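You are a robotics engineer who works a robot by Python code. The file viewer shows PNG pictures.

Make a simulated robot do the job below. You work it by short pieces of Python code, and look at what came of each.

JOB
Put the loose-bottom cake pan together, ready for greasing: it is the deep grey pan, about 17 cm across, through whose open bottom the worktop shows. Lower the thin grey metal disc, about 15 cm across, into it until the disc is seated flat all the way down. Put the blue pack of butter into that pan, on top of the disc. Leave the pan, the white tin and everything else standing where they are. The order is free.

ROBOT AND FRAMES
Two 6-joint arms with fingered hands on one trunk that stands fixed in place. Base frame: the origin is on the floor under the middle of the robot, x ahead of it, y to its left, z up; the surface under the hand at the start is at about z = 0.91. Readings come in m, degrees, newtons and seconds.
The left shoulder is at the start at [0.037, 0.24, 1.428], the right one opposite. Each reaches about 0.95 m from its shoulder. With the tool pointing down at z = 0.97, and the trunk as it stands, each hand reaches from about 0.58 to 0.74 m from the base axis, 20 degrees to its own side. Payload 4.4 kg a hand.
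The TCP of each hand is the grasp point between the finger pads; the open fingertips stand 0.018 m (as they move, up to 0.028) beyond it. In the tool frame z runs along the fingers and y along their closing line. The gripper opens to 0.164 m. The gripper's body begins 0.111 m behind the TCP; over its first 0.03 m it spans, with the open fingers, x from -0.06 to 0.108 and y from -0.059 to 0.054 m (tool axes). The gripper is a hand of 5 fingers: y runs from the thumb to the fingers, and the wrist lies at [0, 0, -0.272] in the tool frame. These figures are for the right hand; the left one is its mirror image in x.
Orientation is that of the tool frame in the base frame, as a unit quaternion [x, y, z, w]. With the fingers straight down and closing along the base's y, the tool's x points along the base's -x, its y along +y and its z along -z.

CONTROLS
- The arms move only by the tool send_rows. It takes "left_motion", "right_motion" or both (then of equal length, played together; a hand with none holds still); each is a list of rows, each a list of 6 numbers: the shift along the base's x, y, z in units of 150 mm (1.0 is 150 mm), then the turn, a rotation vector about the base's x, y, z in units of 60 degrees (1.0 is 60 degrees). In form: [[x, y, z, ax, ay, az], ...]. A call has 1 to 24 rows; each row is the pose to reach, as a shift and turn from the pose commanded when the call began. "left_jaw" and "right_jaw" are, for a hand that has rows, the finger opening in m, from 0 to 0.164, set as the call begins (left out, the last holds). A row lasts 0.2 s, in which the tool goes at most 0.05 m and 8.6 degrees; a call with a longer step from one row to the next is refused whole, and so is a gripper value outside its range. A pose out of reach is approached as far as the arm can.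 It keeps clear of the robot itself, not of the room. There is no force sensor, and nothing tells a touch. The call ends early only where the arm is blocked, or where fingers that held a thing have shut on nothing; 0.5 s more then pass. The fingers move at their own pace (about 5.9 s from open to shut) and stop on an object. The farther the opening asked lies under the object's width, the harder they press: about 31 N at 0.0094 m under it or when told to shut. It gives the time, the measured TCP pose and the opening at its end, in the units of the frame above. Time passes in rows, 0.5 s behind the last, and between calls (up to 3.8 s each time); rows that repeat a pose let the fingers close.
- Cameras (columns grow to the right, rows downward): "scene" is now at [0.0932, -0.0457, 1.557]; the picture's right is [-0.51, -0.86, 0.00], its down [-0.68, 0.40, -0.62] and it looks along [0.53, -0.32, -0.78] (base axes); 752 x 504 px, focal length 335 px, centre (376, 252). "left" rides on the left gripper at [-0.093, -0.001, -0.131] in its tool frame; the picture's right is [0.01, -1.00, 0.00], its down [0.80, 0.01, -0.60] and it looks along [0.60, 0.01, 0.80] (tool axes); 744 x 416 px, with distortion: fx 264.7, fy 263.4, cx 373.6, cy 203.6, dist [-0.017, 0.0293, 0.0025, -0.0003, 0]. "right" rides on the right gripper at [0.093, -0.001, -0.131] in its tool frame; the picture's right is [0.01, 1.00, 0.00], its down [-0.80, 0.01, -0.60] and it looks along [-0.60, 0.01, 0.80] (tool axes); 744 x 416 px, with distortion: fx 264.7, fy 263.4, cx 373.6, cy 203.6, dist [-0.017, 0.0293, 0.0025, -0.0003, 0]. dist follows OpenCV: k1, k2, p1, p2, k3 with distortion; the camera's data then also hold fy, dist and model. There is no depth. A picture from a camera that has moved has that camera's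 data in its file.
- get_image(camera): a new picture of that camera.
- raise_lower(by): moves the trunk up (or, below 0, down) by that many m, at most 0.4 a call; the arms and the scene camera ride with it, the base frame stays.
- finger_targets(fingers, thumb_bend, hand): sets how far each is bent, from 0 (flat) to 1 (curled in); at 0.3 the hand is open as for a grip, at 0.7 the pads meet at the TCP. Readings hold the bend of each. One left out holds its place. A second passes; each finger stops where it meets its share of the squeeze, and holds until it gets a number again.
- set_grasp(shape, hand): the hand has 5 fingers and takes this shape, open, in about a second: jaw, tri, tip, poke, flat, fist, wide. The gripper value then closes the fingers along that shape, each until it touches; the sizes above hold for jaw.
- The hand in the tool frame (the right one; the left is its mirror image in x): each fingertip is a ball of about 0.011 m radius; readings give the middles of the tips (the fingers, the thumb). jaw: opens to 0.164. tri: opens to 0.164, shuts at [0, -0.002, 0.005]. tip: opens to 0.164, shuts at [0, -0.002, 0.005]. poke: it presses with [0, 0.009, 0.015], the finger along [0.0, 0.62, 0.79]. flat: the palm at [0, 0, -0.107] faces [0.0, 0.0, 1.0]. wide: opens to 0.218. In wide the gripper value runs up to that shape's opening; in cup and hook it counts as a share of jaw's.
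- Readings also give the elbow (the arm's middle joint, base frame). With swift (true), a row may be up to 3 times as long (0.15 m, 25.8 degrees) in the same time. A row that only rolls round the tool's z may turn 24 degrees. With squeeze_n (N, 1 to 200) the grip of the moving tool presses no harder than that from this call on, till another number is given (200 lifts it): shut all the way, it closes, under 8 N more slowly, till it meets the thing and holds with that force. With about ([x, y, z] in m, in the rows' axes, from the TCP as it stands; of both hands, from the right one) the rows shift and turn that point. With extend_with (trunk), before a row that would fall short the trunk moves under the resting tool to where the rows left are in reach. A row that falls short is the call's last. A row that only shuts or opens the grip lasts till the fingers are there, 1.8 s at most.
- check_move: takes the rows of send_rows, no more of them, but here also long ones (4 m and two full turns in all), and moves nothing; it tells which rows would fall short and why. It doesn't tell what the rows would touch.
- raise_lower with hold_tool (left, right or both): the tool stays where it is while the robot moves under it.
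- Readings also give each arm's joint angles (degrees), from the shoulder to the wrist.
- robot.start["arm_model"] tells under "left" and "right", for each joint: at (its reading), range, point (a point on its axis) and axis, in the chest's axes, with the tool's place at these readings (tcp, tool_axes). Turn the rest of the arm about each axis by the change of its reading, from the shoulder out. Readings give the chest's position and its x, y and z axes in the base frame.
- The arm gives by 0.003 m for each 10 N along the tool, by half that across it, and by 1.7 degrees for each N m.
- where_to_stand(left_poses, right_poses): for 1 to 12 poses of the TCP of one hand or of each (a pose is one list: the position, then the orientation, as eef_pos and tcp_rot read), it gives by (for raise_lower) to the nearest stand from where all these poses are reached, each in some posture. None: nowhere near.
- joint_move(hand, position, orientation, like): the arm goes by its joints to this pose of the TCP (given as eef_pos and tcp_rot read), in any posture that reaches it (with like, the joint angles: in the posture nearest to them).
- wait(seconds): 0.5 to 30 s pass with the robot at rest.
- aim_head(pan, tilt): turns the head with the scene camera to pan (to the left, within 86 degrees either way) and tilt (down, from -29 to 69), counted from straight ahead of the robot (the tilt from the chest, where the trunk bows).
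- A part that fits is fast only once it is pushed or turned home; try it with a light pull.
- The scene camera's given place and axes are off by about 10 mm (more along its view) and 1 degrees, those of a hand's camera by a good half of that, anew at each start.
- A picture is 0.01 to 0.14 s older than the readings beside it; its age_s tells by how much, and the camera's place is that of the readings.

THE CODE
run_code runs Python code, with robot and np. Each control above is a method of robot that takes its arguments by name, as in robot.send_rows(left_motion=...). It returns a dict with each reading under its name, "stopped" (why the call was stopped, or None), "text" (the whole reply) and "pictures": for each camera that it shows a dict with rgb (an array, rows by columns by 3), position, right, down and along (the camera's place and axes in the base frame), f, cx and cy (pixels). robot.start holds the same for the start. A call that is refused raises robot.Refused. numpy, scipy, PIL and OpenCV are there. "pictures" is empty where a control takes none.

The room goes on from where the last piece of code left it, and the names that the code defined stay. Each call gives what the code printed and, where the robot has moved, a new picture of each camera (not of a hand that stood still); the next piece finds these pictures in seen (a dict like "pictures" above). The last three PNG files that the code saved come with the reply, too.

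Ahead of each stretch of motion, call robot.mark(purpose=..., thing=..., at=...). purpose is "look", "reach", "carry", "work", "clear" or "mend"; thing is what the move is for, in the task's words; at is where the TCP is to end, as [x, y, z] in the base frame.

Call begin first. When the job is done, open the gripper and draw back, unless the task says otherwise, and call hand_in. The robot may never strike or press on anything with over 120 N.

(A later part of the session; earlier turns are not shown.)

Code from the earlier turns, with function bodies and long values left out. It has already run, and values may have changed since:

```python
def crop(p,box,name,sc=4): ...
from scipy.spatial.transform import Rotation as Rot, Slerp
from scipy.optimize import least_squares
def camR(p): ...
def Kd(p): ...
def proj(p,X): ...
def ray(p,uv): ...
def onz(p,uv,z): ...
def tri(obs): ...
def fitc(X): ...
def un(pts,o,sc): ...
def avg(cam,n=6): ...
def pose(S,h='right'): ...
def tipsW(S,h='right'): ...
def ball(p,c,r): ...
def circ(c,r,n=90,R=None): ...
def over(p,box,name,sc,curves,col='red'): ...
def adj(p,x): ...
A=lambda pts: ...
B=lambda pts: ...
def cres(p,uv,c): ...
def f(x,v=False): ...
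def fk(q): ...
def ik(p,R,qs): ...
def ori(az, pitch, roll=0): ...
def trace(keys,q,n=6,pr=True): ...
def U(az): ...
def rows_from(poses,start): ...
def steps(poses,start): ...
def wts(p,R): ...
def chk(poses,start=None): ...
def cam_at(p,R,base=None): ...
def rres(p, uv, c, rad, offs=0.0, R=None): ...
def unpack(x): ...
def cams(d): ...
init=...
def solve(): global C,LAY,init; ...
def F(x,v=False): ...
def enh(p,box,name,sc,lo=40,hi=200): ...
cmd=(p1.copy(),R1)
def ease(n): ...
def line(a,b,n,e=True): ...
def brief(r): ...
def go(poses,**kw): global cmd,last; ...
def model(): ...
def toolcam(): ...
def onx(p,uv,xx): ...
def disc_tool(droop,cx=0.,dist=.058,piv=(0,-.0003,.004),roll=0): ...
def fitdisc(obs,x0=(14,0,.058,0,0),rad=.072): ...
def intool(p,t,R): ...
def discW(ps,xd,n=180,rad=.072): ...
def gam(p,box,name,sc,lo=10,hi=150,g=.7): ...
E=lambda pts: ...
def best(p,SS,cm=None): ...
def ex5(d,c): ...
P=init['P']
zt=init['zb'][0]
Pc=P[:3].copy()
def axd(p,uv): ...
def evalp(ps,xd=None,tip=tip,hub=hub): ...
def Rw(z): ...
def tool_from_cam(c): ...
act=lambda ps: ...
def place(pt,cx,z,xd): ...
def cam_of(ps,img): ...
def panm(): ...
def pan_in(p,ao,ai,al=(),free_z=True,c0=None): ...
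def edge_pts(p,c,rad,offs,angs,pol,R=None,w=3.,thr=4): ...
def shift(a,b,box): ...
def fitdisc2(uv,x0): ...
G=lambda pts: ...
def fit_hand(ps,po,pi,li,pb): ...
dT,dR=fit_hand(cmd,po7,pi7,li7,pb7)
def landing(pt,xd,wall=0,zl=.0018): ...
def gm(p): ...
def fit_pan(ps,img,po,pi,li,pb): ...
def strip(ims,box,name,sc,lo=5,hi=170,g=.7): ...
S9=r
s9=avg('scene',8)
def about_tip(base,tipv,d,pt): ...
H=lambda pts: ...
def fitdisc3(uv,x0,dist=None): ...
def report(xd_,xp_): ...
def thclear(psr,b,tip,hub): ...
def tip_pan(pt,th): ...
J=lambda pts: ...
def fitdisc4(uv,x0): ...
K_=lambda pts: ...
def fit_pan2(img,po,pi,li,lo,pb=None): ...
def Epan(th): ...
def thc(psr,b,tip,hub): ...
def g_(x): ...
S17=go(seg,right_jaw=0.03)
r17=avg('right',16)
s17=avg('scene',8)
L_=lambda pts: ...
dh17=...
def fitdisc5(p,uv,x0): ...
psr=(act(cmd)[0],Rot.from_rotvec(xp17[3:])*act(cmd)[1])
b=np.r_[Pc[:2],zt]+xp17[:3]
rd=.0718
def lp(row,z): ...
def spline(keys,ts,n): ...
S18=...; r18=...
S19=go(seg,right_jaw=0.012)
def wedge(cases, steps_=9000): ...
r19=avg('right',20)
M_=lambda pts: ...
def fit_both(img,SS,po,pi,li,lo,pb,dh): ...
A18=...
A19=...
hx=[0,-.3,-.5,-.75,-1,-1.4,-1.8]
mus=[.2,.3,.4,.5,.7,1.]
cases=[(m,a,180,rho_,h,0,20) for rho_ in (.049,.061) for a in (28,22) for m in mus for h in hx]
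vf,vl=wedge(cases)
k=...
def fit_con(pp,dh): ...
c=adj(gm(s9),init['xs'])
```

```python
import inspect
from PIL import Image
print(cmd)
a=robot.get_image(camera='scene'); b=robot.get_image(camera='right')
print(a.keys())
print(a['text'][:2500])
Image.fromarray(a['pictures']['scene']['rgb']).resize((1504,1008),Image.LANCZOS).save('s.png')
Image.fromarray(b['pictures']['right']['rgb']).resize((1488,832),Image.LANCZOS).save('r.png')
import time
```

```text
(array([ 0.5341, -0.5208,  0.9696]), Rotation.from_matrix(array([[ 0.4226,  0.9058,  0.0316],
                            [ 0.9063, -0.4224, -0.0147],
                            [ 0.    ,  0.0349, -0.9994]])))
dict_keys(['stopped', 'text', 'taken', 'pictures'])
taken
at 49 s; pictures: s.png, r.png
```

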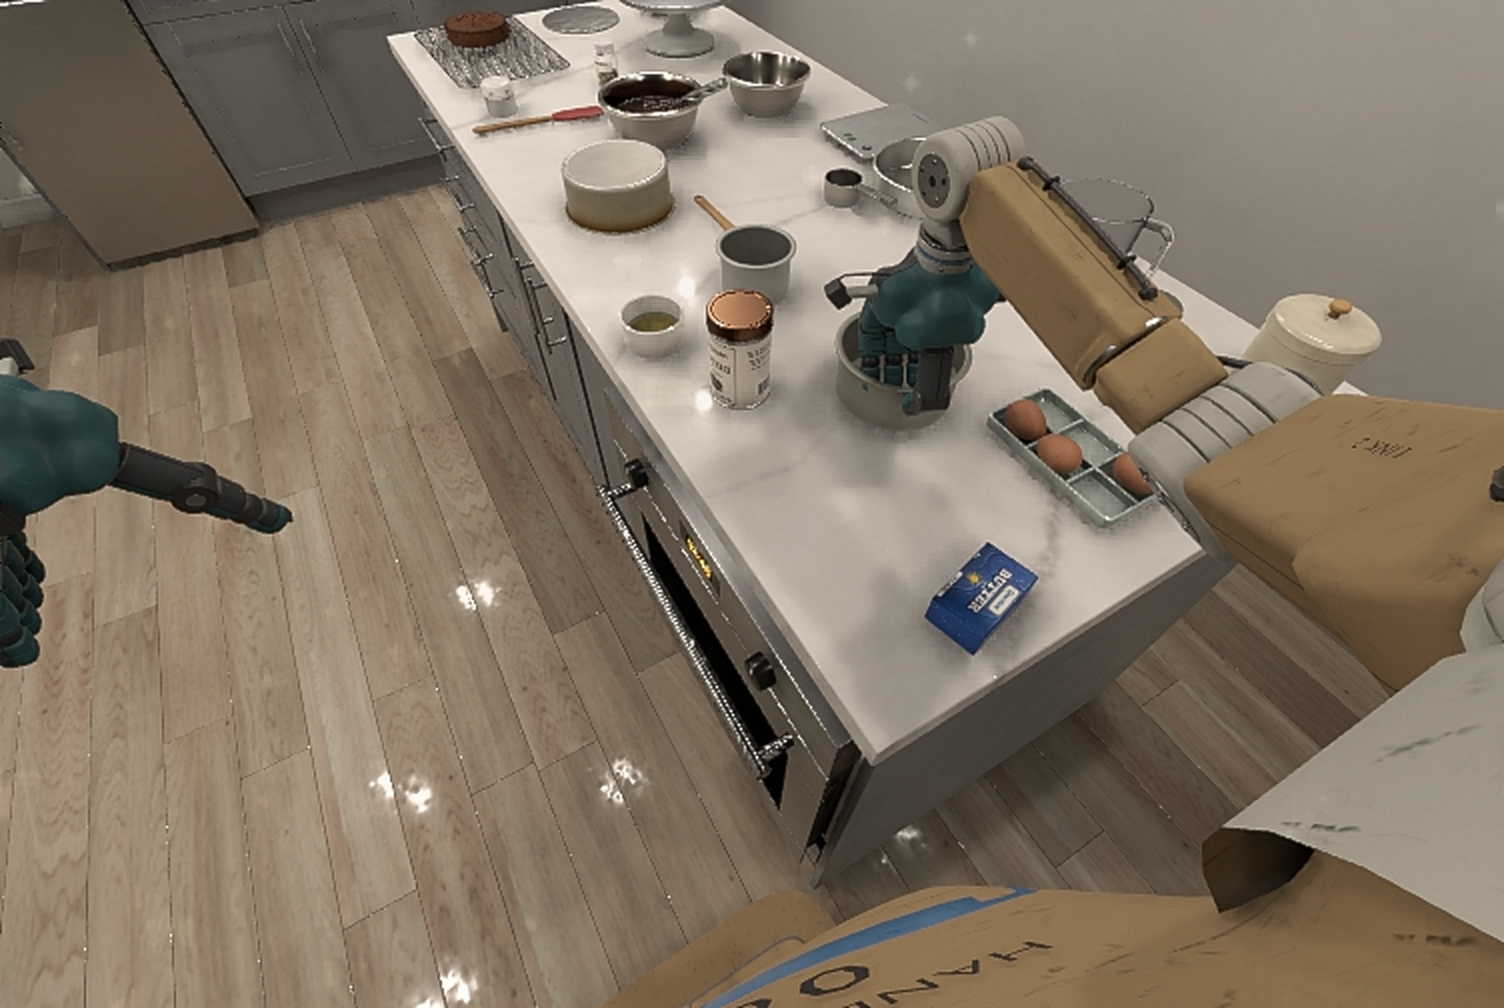

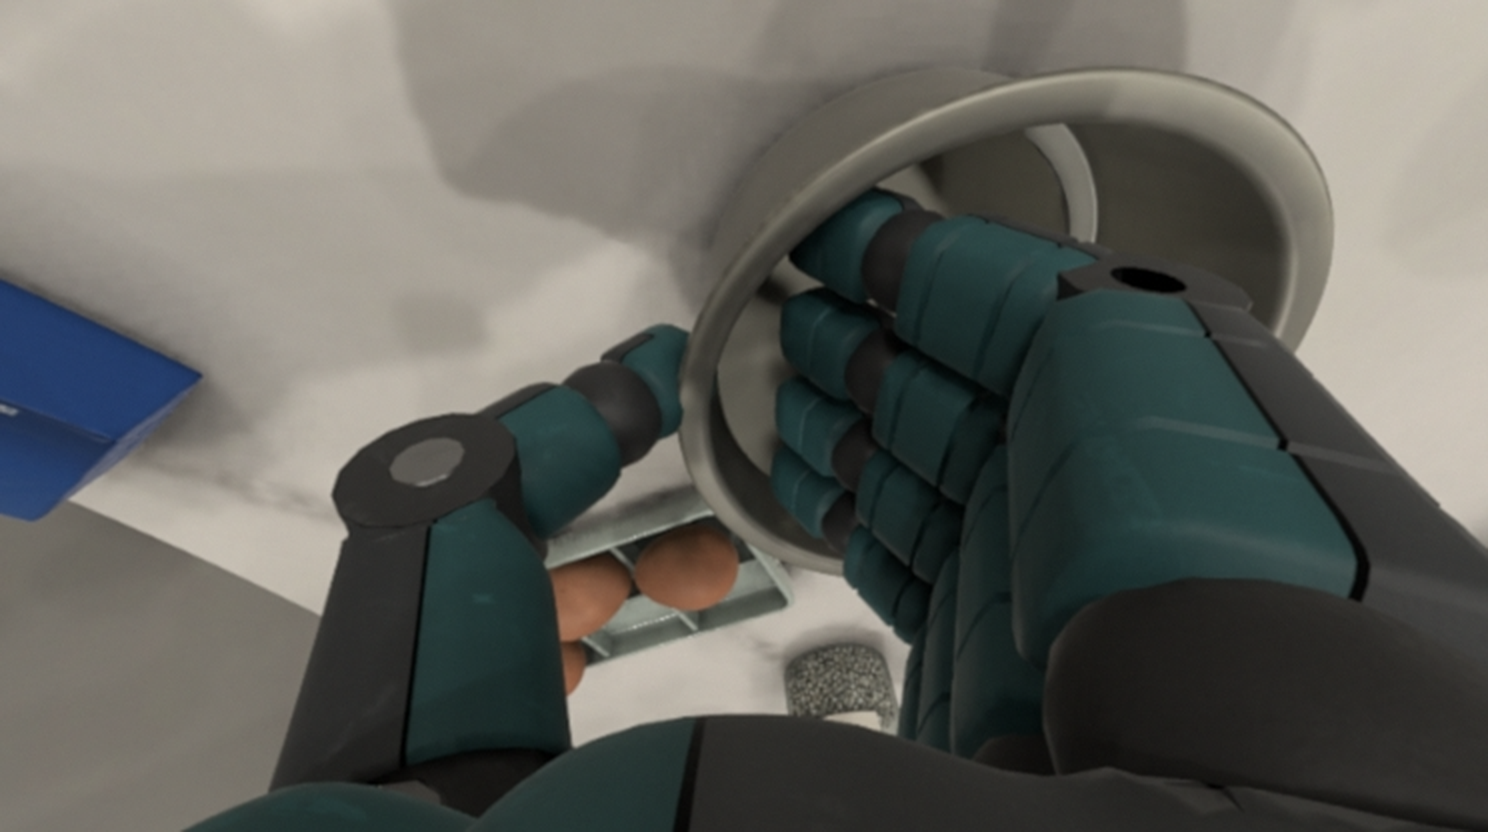

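```python
print(last['text'][:2500])
am=robot.start['arm_model']['right']
print(am if not isinstance(am,dict) else {k:(v if k!='joints' else [(j['at'],j['range']) for j in v]) for k,v in am.items()})
q=np.array([25,43,0,74,38,-99,21.])
for sgn in (-1,1):
    qq=q.copy()
    for az in np.linspace(-25,sgn*180,9):
        r=ik(np.array([0.52,-0.552,1.0]),ori(az,90),qq)
        print(round(az),r)
        qq=np.array(r[0]) if isinstance(r,tuple) else r
```

```text
time: 49.2
left_eef_pos: [0.6532, 0.2412, 1.0287]
left_tcp_rot: [0.0, 1.0, 0.001, -0.002]
left_gripper_width: 0.1638
left_shape: jaw
left_bend: [0.3, 0.3]
left_fingertips: [[-0.0433, 0.0927, 0.0058], [-0.014, 0.0931, 0.0059], [0.0144, 0.0919, 0.0063], [0.043, 0.093, 0.0061], [0.0003, -0.0968, 0.0033]]
left_joint angles: [50.5, 13.7, 0.0, 59.8, 15.7, -108.6, 98.1]
left_elbow: [0.3271, 0.2792, 1.2293]
right_eef_pos: [0.5368, -0.5226, 0.9738]
right_tcp_rot: [0.841, 0.54, 0.008, 0.033]
right_gripper_width: 0.0263
right_shape: jaw
right_bend: [0.65, 0.65]
right_fingertips: [[0.0432, 0.0207, 0.0053], [0.0138, 0.0204, 0.0049], [-0.0133, 0.0211, 0.0054], [-0.0431, 0.021, 0.005], [-0.0006, -0.0216, 0.0013]]
right_joint angles: [25.3, 42.7, 0.0, 74.1, 38.2, -98.9, 20.7]
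right_elbow: [0.1918, -0.4697, 1.2022]
right joints allow a turn about the tool's z of: [150.0, -190.0]
trunk travel left (down, up): [-0.672, 0.07]
chest position: [0.0103, -0.0014, 1.4192]
chest axes: [[1.0, 0.0, -0.0076], [0.0, 1.0, 0.001], [0.0076, -0.001, 1.0]]
head pan, tilt: [-30.5, 51.3]
{'at': [-7.87, 135.08, 0.0, 117.67, -51.41, 63.34, 109.11], 'range': [[-66.0, 170.0], [-23.0, 147.0], [0.0, 0.0], [2.0, 144.0], [-164.0, 164.0], [-115.0, 115.0], [-172.0, 172.0]], 'point': [[0.0114, -0.1683, 0.0014], [0.0085, -0.2402, 0.0017], [0.0149, -0.3151, 0.0765], [0.0603, -0.4912, 0.2472], [0.1649, -0.4806, 0.2189], [0.3536, -0.4158, 0.1217], [0.3543, -0.416, 0.0667]], 'axis': [[-0.0018, -0.9549, 0.297], [-0.9913, 0.0407, 0.1249], [0.0, 0.0, 0.0], [0.1169, 0.7067, 0.6978], [0.8502, 0.292, -0.4381], [-0.3284, 0.9445, -0.0077], [0.0138, -0.0034, -0.9999]], 'slides': [False, False, False, False, False, False, False], 'tcp': [0.3573, -0.4167, -0.1503], 'tool_axes': [[-0.9999, -0.0012, -0.0138], [-0.0011, 1.0, -0.0034], [0.0138, -0.0034, -0.9999]]}
-25 (array([  28.3502,   47.049 ,    0.    ,   67.6297,   43.5228, -101.3481,   16.9542]), np.float64(8.084030825627553e-12))
-44 (array([  28.3514,   47.0477,    0.    ,   67.6291,   43.5215, -101.3484,   36.3295]), np.float64(2.9121192585880285e-12))
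-64 (array([  28.3533,   47.0463,    0.    ,   67.6272,   43.5199, -101.3484,   55.7041]), np.float64(1.134243711793394e-11))
-83 (array([  28.3556,   47.0451,    0.    ,   67.6243,   43.5182, -101.348 ,   75.078 ]), np.float64(5.792288363654819e-11))
-102 (array([  28.3581,   47.0442,    0.    ,   67.6207,   43.5165, -101.3473,   94.4513]), np.float64(4.348549962183061e-10))
-122 (array([  28.3605,   47.0436,    0.    ,   67.6167,   43.5151, -101.3464,  113.8243]), np.float64(5.8284039606695065e-09))
-141 (array([  28.3625,   47.0435,    0.    ,   67.6129,   43.5141, -101.3454,  133.1972]), np.float64(3.0235780930520293e-13))
-161 (array([  28.3638,   47.0439,    0.    ,   67.6096,   43.5136, -101.3443,  152.5702]), np.float64(5.3523003475462385e-09))
-180 (array([  28.3651,   47.0445,    0.    ,   67.6061,   43.5135, -101.3434,  171.9424]), np.float64(3.7139549760757413e-06))
-25 (array([  28.3502,   47.049 ,    0.    ,   67.6297,   43.5228, -101.3481,   16.9542]), np.float64(8.084030825627553e-12))
1 (array([  28.3497,   47.0505,    0.    ,   67.6285,   43.5238, -101.3473,   -8.6723]), np.float64(5.267666003054579e-10))
26 (array([  28.3507,   47.0514,    0.    ,   67.6252,   43.5238, -101.3461,  -34.2996]), np.float64(1.5946110017995646e-09))
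52 (array([  28.353 ,   47.0515,    0.    ,   67.6204,   43.5228, -101.3447,  -59.9274]), np.float64(5.889612558857185e-09))
78 (array([  28.356 ,   47.0509,    0.    ,   67.6152,   43.5209, -101.3435,  -85.5551]), np.float64(6.953764660698854e-15))
103 (array([  28.3593,   47.0496,    0.    ,   67.6105,   43.5187, -101.3426, -111.1821]), np.float64(3.5082294361674147e-13))
129 (array([  28.3621,   47.0479,    0.    ,   67.6073,   43.5165, -101.3423, -136.8082]), np.float64(1.7422774550828182e-10))
154 (array([  28.364 ,   47.0461,    0.    ,   67.6062,   43.5147, -101.3426, -162.4329]), np.float64(1.0796015015301115e-08))
180 (array([  20.2423,   49.3818,    0.    ,   83.485 ,   46.7094, -101.1989, -172.    ]), np.float64(0.056544135708553864))
at 49 s; pictures: none, as the robot has not moved
```

```python
rows=[]
for k,v in list(globals().items()):
    if isinstance(v,dict) and 'right_fingertips' in v:
        t=np.array(v['right_fingertips']); rows.append((v.get('time'),k,v['right_gripper_width'],t[:4,1].mean(),t[:4,2].mean(),t[4,1],t[4,2],v['right_bend']))
for r in sorted(rows,key=lambda r:r[0] or 0): print(r[0],r[1],*np.round(r[2:7],4),r[7])
T=tipsW(last); C=np.array([0.5947,-0.5515])
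for t in T: print(np.round(t,4),'rad',round(np.linalg.norm(t[:2]-C),4),'az',round(np.degrees(np.arctan2(*(t[:2]-C)[::-1])),1))
import dis
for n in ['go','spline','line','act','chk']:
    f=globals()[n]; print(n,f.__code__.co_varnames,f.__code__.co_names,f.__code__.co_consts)
```

```text
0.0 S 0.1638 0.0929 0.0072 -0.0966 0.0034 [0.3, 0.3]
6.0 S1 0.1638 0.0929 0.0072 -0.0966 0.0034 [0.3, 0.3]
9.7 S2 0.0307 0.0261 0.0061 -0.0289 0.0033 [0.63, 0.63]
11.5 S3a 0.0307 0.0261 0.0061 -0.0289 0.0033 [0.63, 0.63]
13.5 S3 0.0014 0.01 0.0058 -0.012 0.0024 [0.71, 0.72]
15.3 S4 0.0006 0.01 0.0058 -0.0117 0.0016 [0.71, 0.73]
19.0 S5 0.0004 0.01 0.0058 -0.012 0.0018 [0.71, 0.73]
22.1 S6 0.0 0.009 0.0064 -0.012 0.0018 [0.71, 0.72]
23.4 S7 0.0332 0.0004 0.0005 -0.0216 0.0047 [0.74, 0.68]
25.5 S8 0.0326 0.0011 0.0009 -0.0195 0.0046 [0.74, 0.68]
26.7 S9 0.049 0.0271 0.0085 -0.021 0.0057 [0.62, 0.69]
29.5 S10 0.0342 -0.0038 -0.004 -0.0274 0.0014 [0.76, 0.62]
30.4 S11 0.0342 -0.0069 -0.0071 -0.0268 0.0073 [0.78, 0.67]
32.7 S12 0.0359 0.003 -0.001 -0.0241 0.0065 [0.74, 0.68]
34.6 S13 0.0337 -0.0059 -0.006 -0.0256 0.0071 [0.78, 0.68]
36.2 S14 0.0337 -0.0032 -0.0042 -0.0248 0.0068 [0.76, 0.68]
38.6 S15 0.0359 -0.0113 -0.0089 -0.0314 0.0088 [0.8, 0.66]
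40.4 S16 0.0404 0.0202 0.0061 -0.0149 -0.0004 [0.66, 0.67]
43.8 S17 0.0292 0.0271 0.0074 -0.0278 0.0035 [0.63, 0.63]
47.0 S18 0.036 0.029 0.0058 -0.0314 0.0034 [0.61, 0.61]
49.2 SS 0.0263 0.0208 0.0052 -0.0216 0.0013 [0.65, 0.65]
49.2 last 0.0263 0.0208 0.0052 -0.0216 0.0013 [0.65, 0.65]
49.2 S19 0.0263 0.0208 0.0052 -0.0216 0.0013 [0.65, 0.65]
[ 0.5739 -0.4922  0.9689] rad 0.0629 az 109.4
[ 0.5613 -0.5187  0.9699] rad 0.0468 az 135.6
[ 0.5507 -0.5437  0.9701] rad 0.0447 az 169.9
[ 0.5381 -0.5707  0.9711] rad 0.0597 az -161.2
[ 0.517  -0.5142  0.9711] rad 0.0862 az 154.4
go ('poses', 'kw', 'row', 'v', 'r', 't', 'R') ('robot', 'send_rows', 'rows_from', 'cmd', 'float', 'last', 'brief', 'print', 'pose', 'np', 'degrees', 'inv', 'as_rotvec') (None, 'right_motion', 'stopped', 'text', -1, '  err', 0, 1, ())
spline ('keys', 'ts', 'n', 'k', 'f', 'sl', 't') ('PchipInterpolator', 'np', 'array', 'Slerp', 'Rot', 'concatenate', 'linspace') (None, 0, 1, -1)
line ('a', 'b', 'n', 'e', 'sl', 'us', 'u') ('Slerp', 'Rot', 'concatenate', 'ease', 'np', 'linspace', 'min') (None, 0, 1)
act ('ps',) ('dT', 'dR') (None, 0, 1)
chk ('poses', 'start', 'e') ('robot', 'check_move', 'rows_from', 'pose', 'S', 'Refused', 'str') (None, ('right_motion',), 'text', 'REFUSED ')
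at 49 s; pictures: none, as the robot has not moved
```

```python
p0,R0=cmd
u=U(-25)
k1=(p0+np.array([0.0005,-0.001,0.006])-0.001*u,R0)
k2=(p0+np.array([0.0005,-0.001,0.034])-0.003*u,R0)
k3=(p0+np.array([0.0,-0.002,0.058])-0.003*u,ori(-27,88))
poses=line(cmd,k1,5)+spline([k1,k2,k3],[0,0.55,1],5)
print(steps(poses) if 'steps' in globals() and steps.__code__.co_argcount==1 else '', chk(poses,cmd))
print(np.round([p for p,_ in poses],4))
robot.mark(purpose='mend',thing='thin grey metal disc',at=[float(x) for x in k3[0]])
S20=go(poses,right_jaw=0.044)
```

```text
every row is in reach
right fingertips at the last pose, as now bent (base frame): [[0.57, -0.493, 1.023], [0.557, -0.519, 1.023], [0.544, -0.544, 1.023], [0.531, -0.569, 1.023], [0.512, -0.512, 1.026]]
[[ 0.534  -0.5208  0.9704]
 [ 0.5339 -0.521   0.9718]
 [ 0.5338 -0.5211  0.9734]
 [ 0.5337 -0.5213  0.9748]
 [ 0.5337 -0.5213  0.9756]
 [ 0.5328 -0.5208  0.9856]
 [ 0.5322 -0.5205  0.9958]
 [ 0.5318 -0.5205  1.0062]
 [ 0.5315 -0.5208  1.0168]
 [ 0.5314 -0.5215  1.0276]]
t 52.5 stopped None
  right_eef_pos [0.5318, -0.5217, 1.0271]
  right_tcp_rot [0.853, 0.521, 0.008, 0.015]
  right_gripper_width 0.0444
  right_bend [0.59, 0.59]
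  right_fingertips [[0.0427, 0.0331, 0.0073], [0.0149, 0.0329, 0.007], [-0.0139, 0.0337, 0.0075], [-0.0422, 0.033, 0.0069], [-0.0001, -0.0355, 0.003]]
  right_joint angles [27.2, 47.2, 0.0, 77.8, 44.6, -105.5, 25.8]
  err [ 0.0004 -0.0002 -0.0005] [-0.0763  0.1003 -0.17  ]
at 53 s; pictures: scene, right
```

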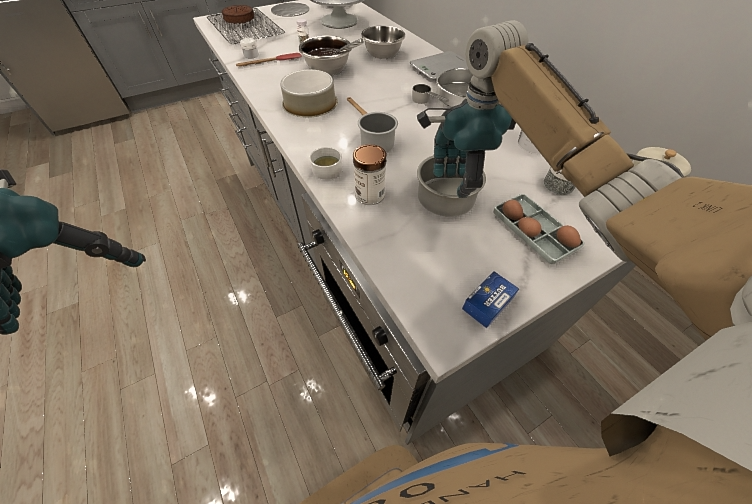

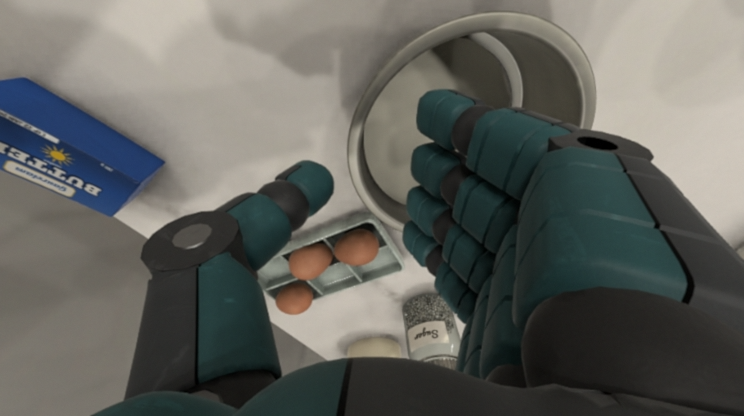

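```python
R20=avg('right',6); SC20=avg('scene',6); cmd20=cmd
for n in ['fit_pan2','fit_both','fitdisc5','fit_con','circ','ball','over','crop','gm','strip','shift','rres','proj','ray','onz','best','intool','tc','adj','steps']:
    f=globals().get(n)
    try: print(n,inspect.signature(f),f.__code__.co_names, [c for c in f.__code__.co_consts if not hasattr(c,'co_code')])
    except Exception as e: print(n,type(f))
print(type(R20), R20.keys() if isinstance(R20,dict) else None)
k=(np.array([0.519,-0.559,1.02]),ori(-170,90))
poses=line(cmd,k,24)
print(chk(poses,cmd))
pr=cmd;m=0
for p in poses:
    m=max(m,np.degrees((p[1]*pr[1].inv()).magnitude())); pr=p
print(m)
qq=np.array([27.2,47.2,0,77.8,44.6,-105.5,160.])
for z in (1.02,0.975,0.94):
    for pit in (90,94):
        print(z,pit,ik(np.array([0.519,-0.559,z]),ori(-170,pit),qq))
```

```text
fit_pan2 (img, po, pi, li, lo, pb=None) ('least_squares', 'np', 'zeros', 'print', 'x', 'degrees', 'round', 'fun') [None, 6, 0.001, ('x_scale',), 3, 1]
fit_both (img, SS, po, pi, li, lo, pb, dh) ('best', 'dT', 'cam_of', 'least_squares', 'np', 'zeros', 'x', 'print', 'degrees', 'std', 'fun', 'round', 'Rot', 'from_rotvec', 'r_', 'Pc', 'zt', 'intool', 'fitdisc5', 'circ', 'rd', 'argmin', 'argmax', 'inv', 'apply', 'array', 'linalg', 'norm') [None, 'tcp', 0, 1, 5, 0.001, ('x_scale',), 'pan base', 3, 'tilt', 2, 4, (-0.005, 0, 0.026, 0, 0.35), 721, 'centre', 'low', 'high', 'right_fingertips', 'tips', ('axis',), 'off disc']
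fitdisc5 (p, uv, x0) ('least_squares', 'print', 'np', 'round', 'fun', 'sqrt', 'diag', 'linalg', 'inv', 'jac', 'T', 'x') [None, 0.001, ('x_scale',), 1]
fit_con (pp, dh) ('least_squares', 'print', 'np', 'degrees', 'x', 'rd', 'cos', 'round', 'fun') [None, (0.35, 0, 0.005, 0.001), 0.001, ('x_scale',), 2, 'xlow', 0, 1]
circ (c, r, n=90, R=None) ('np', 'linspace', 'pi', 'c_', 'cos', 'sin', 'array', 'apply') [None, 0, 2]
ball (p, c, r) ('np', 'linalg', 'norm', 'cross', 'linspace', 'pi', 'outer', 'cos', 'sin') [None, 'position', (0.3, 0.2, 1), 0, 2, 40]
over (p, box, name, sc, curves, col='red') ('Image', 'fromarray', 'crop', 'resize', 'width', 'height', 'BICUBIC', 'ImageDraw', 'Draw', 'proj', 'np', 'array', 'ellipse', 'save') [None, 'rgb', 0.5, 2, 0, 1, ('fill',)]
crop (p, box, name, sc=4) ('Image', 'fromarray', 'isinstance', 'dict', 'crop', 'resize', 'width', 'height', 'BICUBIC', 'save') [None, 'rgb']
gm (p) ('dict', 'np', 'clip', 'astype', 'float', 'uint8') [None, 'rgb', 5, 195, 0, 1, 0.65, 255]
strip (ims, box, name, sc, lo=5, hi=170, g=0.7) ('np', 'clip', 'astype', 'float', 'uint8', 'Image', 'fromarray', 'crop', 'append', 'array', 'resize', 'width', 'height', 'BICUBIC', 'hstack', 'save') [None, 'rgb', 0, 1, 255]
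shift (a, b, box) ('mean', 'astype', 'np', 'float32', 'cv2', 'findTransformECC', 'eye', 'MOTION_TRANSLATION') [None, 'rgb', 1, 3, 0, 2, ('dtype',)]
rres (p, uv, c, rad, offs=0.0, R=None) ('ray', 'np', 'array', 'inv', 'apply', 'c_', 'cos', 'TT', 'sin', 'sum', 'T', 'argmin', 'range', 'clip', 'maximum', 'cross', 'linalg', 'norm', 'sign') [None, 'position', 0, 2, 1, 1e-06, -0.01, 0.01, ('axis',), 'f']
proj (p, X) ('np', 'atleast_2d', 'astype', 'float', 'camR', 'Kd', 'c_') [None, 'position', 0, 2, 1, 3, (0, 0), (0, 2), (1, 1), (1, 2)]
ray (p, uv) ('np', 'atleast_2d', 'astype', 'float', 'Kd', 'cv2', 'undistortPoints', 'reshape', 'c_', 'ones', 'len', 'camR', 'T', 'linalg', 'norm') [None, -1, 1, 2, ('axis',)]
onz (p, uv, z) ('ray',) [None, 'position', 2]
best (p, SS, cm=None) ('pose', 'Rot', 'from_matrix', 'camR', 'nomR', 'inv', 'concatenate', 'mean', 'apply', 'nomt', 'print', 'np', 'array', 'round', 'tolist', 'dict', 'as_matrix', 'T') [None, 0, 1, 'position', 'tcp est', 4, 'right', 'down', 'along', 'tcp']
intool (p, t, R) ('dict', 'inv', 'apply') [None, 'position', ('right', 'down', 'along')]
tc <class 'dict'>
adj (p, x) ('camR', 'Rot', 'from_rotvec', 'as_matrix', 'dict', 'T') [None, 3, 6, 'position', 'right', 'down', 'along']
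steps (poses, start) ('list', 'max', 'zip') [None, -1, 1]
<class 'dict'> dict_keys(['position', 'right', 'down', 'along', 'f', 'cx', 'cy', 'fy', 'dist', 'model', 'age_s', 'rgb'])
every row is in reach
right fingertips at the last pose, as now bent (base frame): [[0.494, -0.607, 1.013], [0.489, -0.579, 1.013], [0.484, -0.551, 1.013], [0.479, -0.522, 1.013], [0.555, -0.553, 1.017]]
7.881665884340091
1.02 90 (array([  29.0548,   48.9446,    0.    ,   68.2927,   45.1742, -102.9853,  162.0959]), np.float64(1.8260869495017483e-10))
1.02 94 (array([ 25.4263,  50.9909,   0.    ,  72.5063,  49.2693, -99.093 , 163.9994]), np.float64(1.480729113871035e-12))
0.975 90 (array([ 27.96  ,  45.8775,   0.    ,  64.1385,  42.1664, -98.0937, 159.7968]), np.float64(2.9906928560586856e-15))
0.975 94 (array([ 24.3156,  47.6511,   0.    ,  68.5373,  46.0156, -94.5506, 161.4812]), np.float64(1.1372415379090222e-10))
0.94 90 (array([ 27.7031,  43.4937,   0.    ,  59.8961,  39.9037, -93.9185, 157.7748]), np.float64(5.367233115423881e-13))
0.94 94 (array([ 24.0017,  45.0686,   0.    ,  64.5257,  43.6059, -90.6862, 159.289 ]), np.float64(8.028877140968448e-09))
at 53 s; pictures: scene
```

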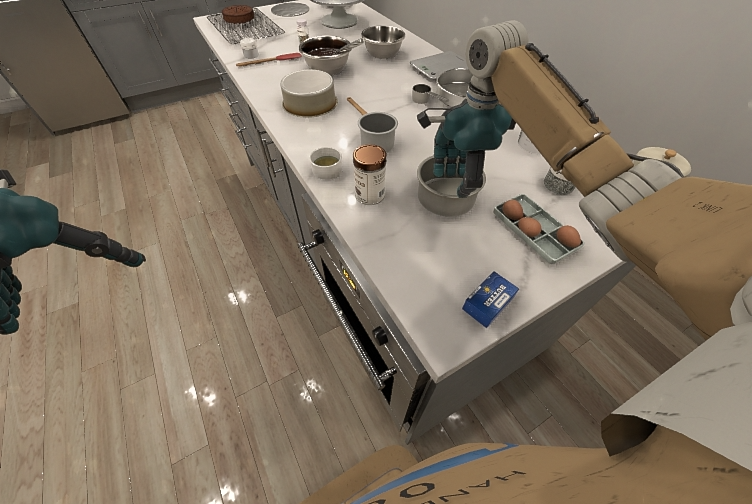

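```python
k=(np.array([0.518,-0.559,1.018]),ori(-171,90))
poses=line(cmd,k,23)
print(steps(poses,cmd))
robot.mark(purpose='mend',thing='thin grey metal disc',at=[float(x) for x in k[0]])
S21=go(poses,right_jaw=0.028)
R21=avg('right',6); SC21=avg('scene',6); cmd21=cmd
crop(gm(R21),(120,0,520,300),'r.png',4)
```

```text
(np.float64(0.0023580593390728107), np.float64(8.292132235778004))
t 57.6 stopped None
  right_eef_pos [0.5182, -0.5584, 1.0178]
  right_tcp_rot [0.761, -0.649, -0.002, 0.0]
  right_gripper_width 0.0284
  right_bend [0.63, 0.63]
  right_fingertips [[0.0434, 0.0263, 0.0063], [0.0144, 0.0261, 0.0056], [-0.0139, 0.0263, 0.0053], [-0.0426, 0.0257, 0.0063], [0.0007, -0.0287, 0.0032]]
  right_joint angles [26.9, 50.1, 0.0, 71.8, 47.1, -103.4, 164.8]
  err [ 0.0002  0.0006 -0.0002] [0.1488 0.1742 0.0832]
at 58 s; pictures: scene, right, r.png
```

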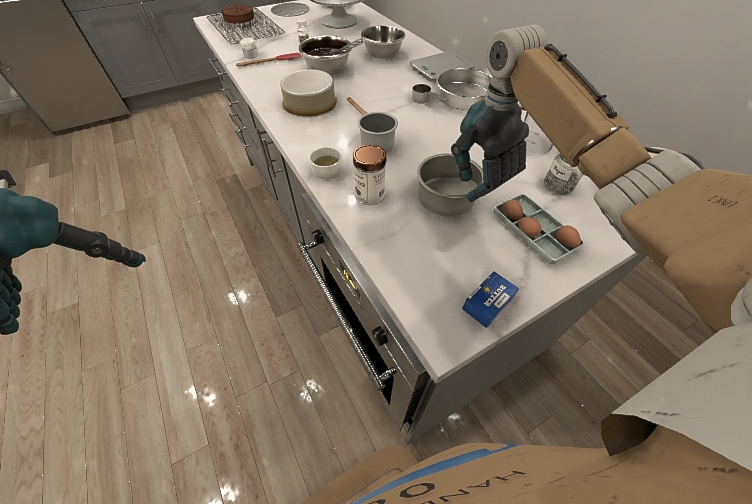

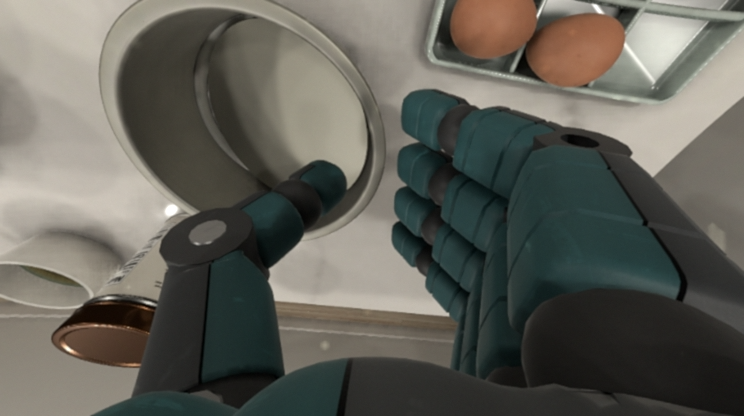

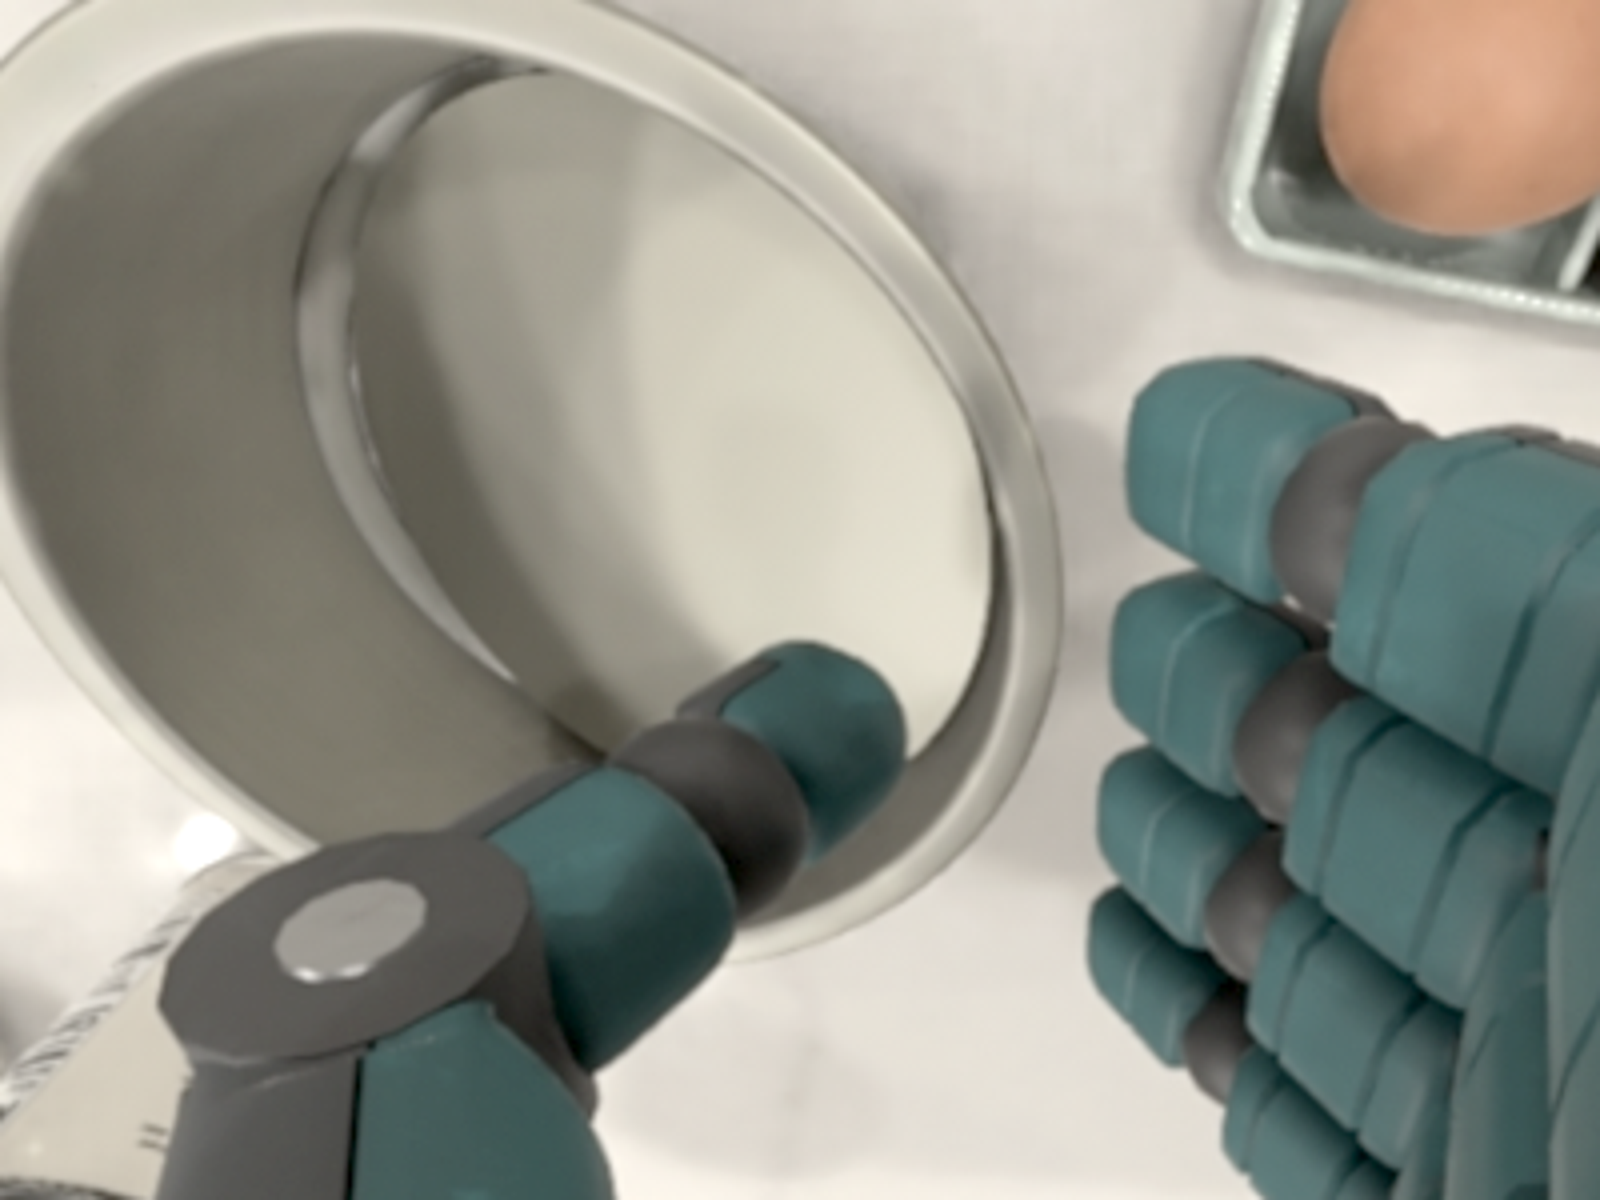

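```python
def px(L,o=(120,0),s=4): return np.array(L,float)/s+np.array(o)-0.5
po=px([(620,0),(700,55),(800,135),(900,240),(985,360),(1040,480),(1062,600),(1050,720),(1000,830),(920,905),(820,950),(745,960),(0,65),(55,0)])
pi_=px([(330,30),(200,55),(100,125),(30,240),(5,350),(20,490),(80,630),(180,760),(290,850),(500,52),(600,85),(700,140),(800,215),(900,320),(965,420),(1005,530),(1015,620),(1000,740),(940,840),(860,895),(770,922)])
dh=px([(540,68),(470,88),(420,120),(380,180),(362,410),(385,490),(430,580),(490,660),(560,725),(605,755),(910,762),(950,710),(980,640),(992,560),(985,480)])
lo=px([(490,57),(420,88),(360,135),(315,210),(297,300),(305,400),(340,500),(400,590),(470,655)])
c21=cam_of(act(cmd21),R21)
print(P, Pc, rd)
C0=np.array([0.5947,-0.5515])
print(np.round(rres(c21,po,np.r_[C0,0.9847],0.0803,0.0),1)); print(np.round(rres(c21,pi_,np.r_[C0,0.9847],0.0803,0.0),1))
def fres(x,sg):
    c=np.r_[x[0],x[1],x[2]]
    return np.r_[rres(c21,po,c+[0,0,0.9847-zt],0.0803,sg*0.0035),rres(c21,pi_,c+[0,0,0.9847-zt],0.0803,-sg*0.0035),rres(c21,lo,c+[0,0,0.0024],x[3])]
for sg in (1,-1):
    s=least_squares(fres,[*C0,zt,0.074],args=(sg,),x_scale=0.001); print(sg,s.x,np.round(s.fun,1))
```

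```text
[ 0.5893 -0.5488  0.9847  0.0803  0.0035] [ 0.5893 -0.5488  0.9847] 0.0718
[9.  7.  5.2 3.8 3.9 5.1 6.1 7.2 8.3 7.3 5.4 2.8 6.1 7.7]
[-4.2 -4.  -4.8 -5.3 -4.6 -3.3 -1.8 -0.2  0.7 -5.2 -5.5 -6.5 -7.2 -7.3 -6.5 -5.9 -5.4 -2.9 -1.6 -2.8 -4.8]
1 [ 0.5945 -0.5518  0.9138  0.073 ] [ 3.4  1.4 -0.4 -1.8 -1.8 -0.6  0.4  1.4  2.3  1.4 -0.5 -3.   0.3  1.9  0.6  0.3 -1.1 -2.2 -1.9 -0.9  0.3  1.8  2.7  0.1  0.1 -0.7 -1.2 -1.3 -0.8 -0.6 -0.6
  1.1  1.6 -0.1 -2.5  1.1  0.7  0.7  0.2 -0.5 -0.8 -0.7 -0.6 -0.9]
-1 [ 0.5933 -0.5494  0.9073  0.0771] [ 16.6  14.1  11.7   9.5   8.8   9.3   9.9  10.8  12.   11.4   9.9   7.6  15.5  17.   -5.5  -4.4  -4.7  -4.9  -4.1  -3.   -1.8  -0.7  -0.2  -7.7  -8.8 -10.6
 -12.1 -12.9 -12.7 -12.3 -11.7  -8.7  -6.5  -6.9  -8.1  -0.1   0.    0.5   0.4   0.1  -0.1  -0.1  -0.3  -0.8]
at 58 s; pictures: none, as the robot has not moved
```

```python
def fres2(x):
    Rr=Rot.from_rotvec([x[3],x[4],0]); c=np.array(x[:3])
    top=c+Rr.apply([0,0,0.9847-zt])
    return np.r_[rres(c21,po,top,0.0803,0.0035,Rr),rres(c21,pi_,top,0.0803,-0.0035,Rr),rres(c21,lo,c+Rr.apply([0,0,0.0024]),0.074,0,Rr)]
s=least_squares(fres2,[*C0,zt,0,0],x_scale=0.001); print(s.x[:3],np.degrees(s.x[3:]),np.round(s.fun,1))
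Rr=Rot.from_rotvec([s.x[3],s.x[4],0]); cb=s.x[:3]; top=cb+Rr.apply([0,0,0.9847-zt]); print('top',top)
def fd(x): return rres(c21,dh,np.array(x[:3]),rd,0,Rot.from_rotvec([x[3],x[4],0]))
sd=least_squares(fd,[C0[0]-0.005,C0[1],zt+0.026,0,0.35],x_scale=0.001); print(sd.x[:3],np.degrees(sd.x[3:]),np.round(sd.fun,1))
Rd=Rot.from_rotvec([sd.x[3],sd.x[4],0]); n=Rd.apply([0,0,1]); print('tilt',np.degrees(np.arccos(n[2])),'low az',np.degrees(np.arctan2(n[1],n[0])))
n2=Rr.inv().apply(n); print('rel tilt',np.degrees(np.arccos(n2[2])),'low az',np.degrees(np.arctan2(n2[1],n2[0])))
cc=circ(sd.x[:3],rd,361,Rd); print('low',cc[cc[:,2].argmin()],'high',cc[cc[:,2].argmax()])
T=tipsW(S21); print(T)
over(gm(c21),(80,0,480,300),'r.png',4,[circ(top,0.0838,120,Rr),circ(top,0.0768,120,Rr),circ(cb+Rr.apply([0,0,0.0024]),0.074,120,Rr),circ(sd.x[:3],rd,120,Rd)]+[ball(c21,t+dT,0.011) for t in T])
s21=adj(SC21,init['xs'])
over(gm(s21),(390,120,550,240),'s.png',8,[circ(np.r_[C0,0.9847],0.0803,90)])
```

```text
[ 0.5934 -0.5523  0.9142] [-0.2871  0.9269] [ 3.4  1.4 -0.2 -1.5 -1.4 -0.3  0.5  1.2  1.9  0.9 -0.9 -3.3  0.1  1.6  0.3 -0.  -1.3 -2.2 -1.6 -0.4  1.   2.6  3.3  0.   0.2 -0.5 -0.9 -0.8 -0.4 -0.3 -0.5
  0.9  1.1 -0.6 -2.8 -0.1 -0.3  0.  -0.1 -0.4 -0.4 -0.2 -0.1 -0.4]
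top [ 0.5946 -0.5519  0.9876]
[ 0.5897 -0.5531  0.9387] [-1.1937 20.4028] [-0.1 -0.1  0.3 -0.1 -0.2  0.1  0.2  0.1 -0.  -0.2  0.5 -0.4 -0.3  0.1  0.1]
tilt 20.43765453421827 low az 3.3483867794954554
rel tilt 19.49692257833802 low az 2.6936118458147473
low [ 0.6569 -0.5496  0.9136] high [ 0.5225 -0.5566  0.9637]
[[ 0.4991 -0.6054  1.0114]
 [ 0.4947 -0.5767  1.0122]
 [ 0.49   -0.5488  1.0126]
 [ 0.4861 -0.5204  1.0117]
 [ 0.5466 -0.5546  1.0145]]
at 58 s; pictures: r.png, s.png
```

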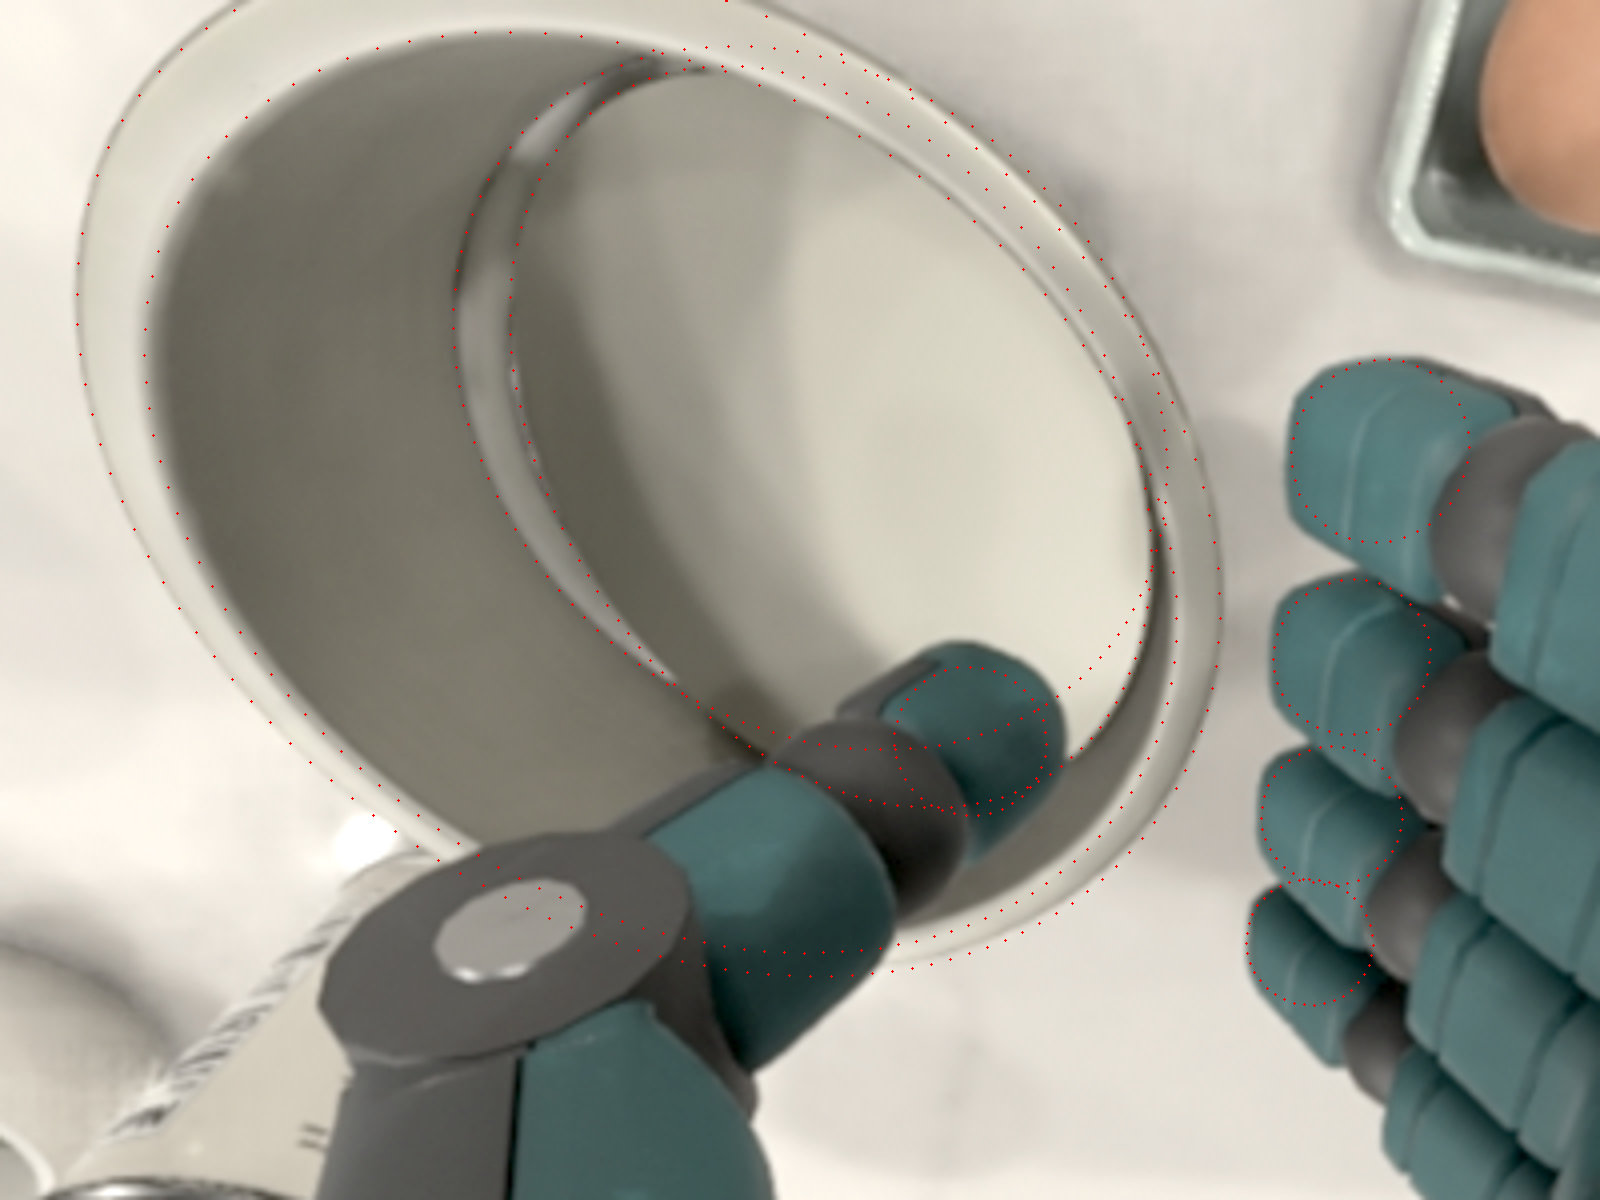

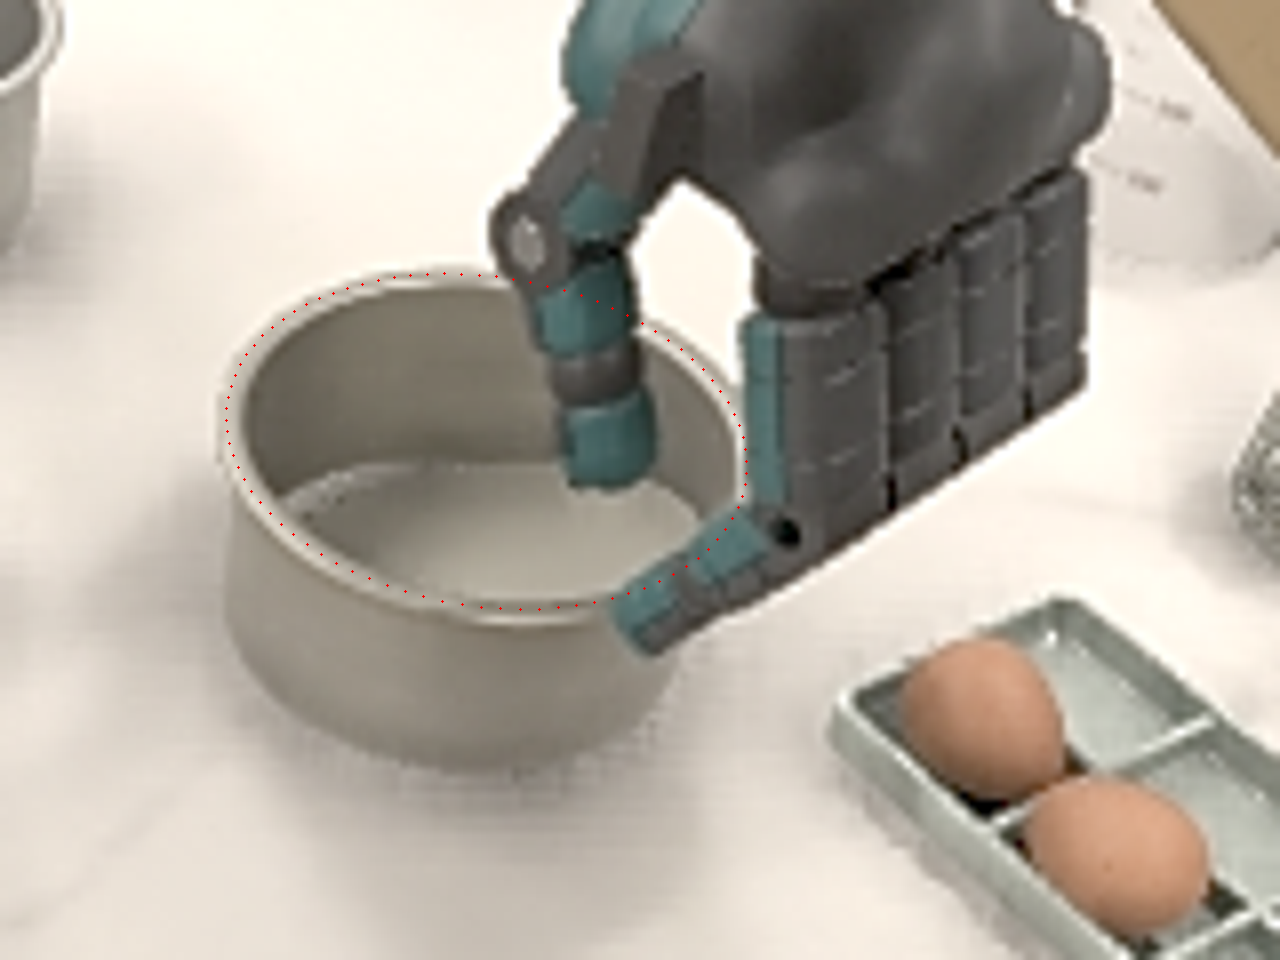

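```python
k=(np.array([0.518,-0.5600,0.978]),ori(-171,90))
robot.mark(purpose='reach',thing='thin grey metal disc',at=[float(x) for x in k[0]])
S22=go(line(cmd,k,6),right_jaw=0.024)
R22=avg('right',6); cmd22=cmd
c22=cam_of(act(cmd22),R22)
T=tipsW(S22); print(T)
over(gm(c22),(80,0,480,300),'r.png',4,[circ(top,0.0838,120,Rr),circ(top,0.0768,120,Rr),circ(cb+Rr.apply([0,0,0.0024]),0.074,120,Rr),circ(sd.x[:3],rd,120,Rd)]+[ball(c22,t+dT,0.011) for t in T])
```

```text
t 59.1 stopped None
  right_eef_pos [0.5188, -0.5597, 0.9766]
  right_tcp_rot [0.761, -0.649, -0.002, 0.0]
  right_gripper_width 0.0236
  right_bend [0.64, 0.65]
  right_fingertips [[0.043, 0.0232, 0.0056], [0.0133, 0.0228, 0.0064], [-0.0137, 0.0225, 0.006], [-0.0425, 0.0228, 0.006], [-0.0001, -0.0256, 0.005]]
  right_joint angles [26.0, 47.4, 0.0, 67.8, 44.2, -99.1, 162.2]
  err [ 0.0008  0.0003 -0.0014] [0.1488 0.1742 0.0832]
[[ 0.5027 -0.6058  0.9709]
 [ 0.4984 -0.5764  0.9702]
 [ 0.4944 -0.5497  0.9707]
 [ 0.4896 -0.5213  0.9708]
 [ 0.544  -0.5555  0.9715]]
at 59 s; pictures: scene, right, r.png
```

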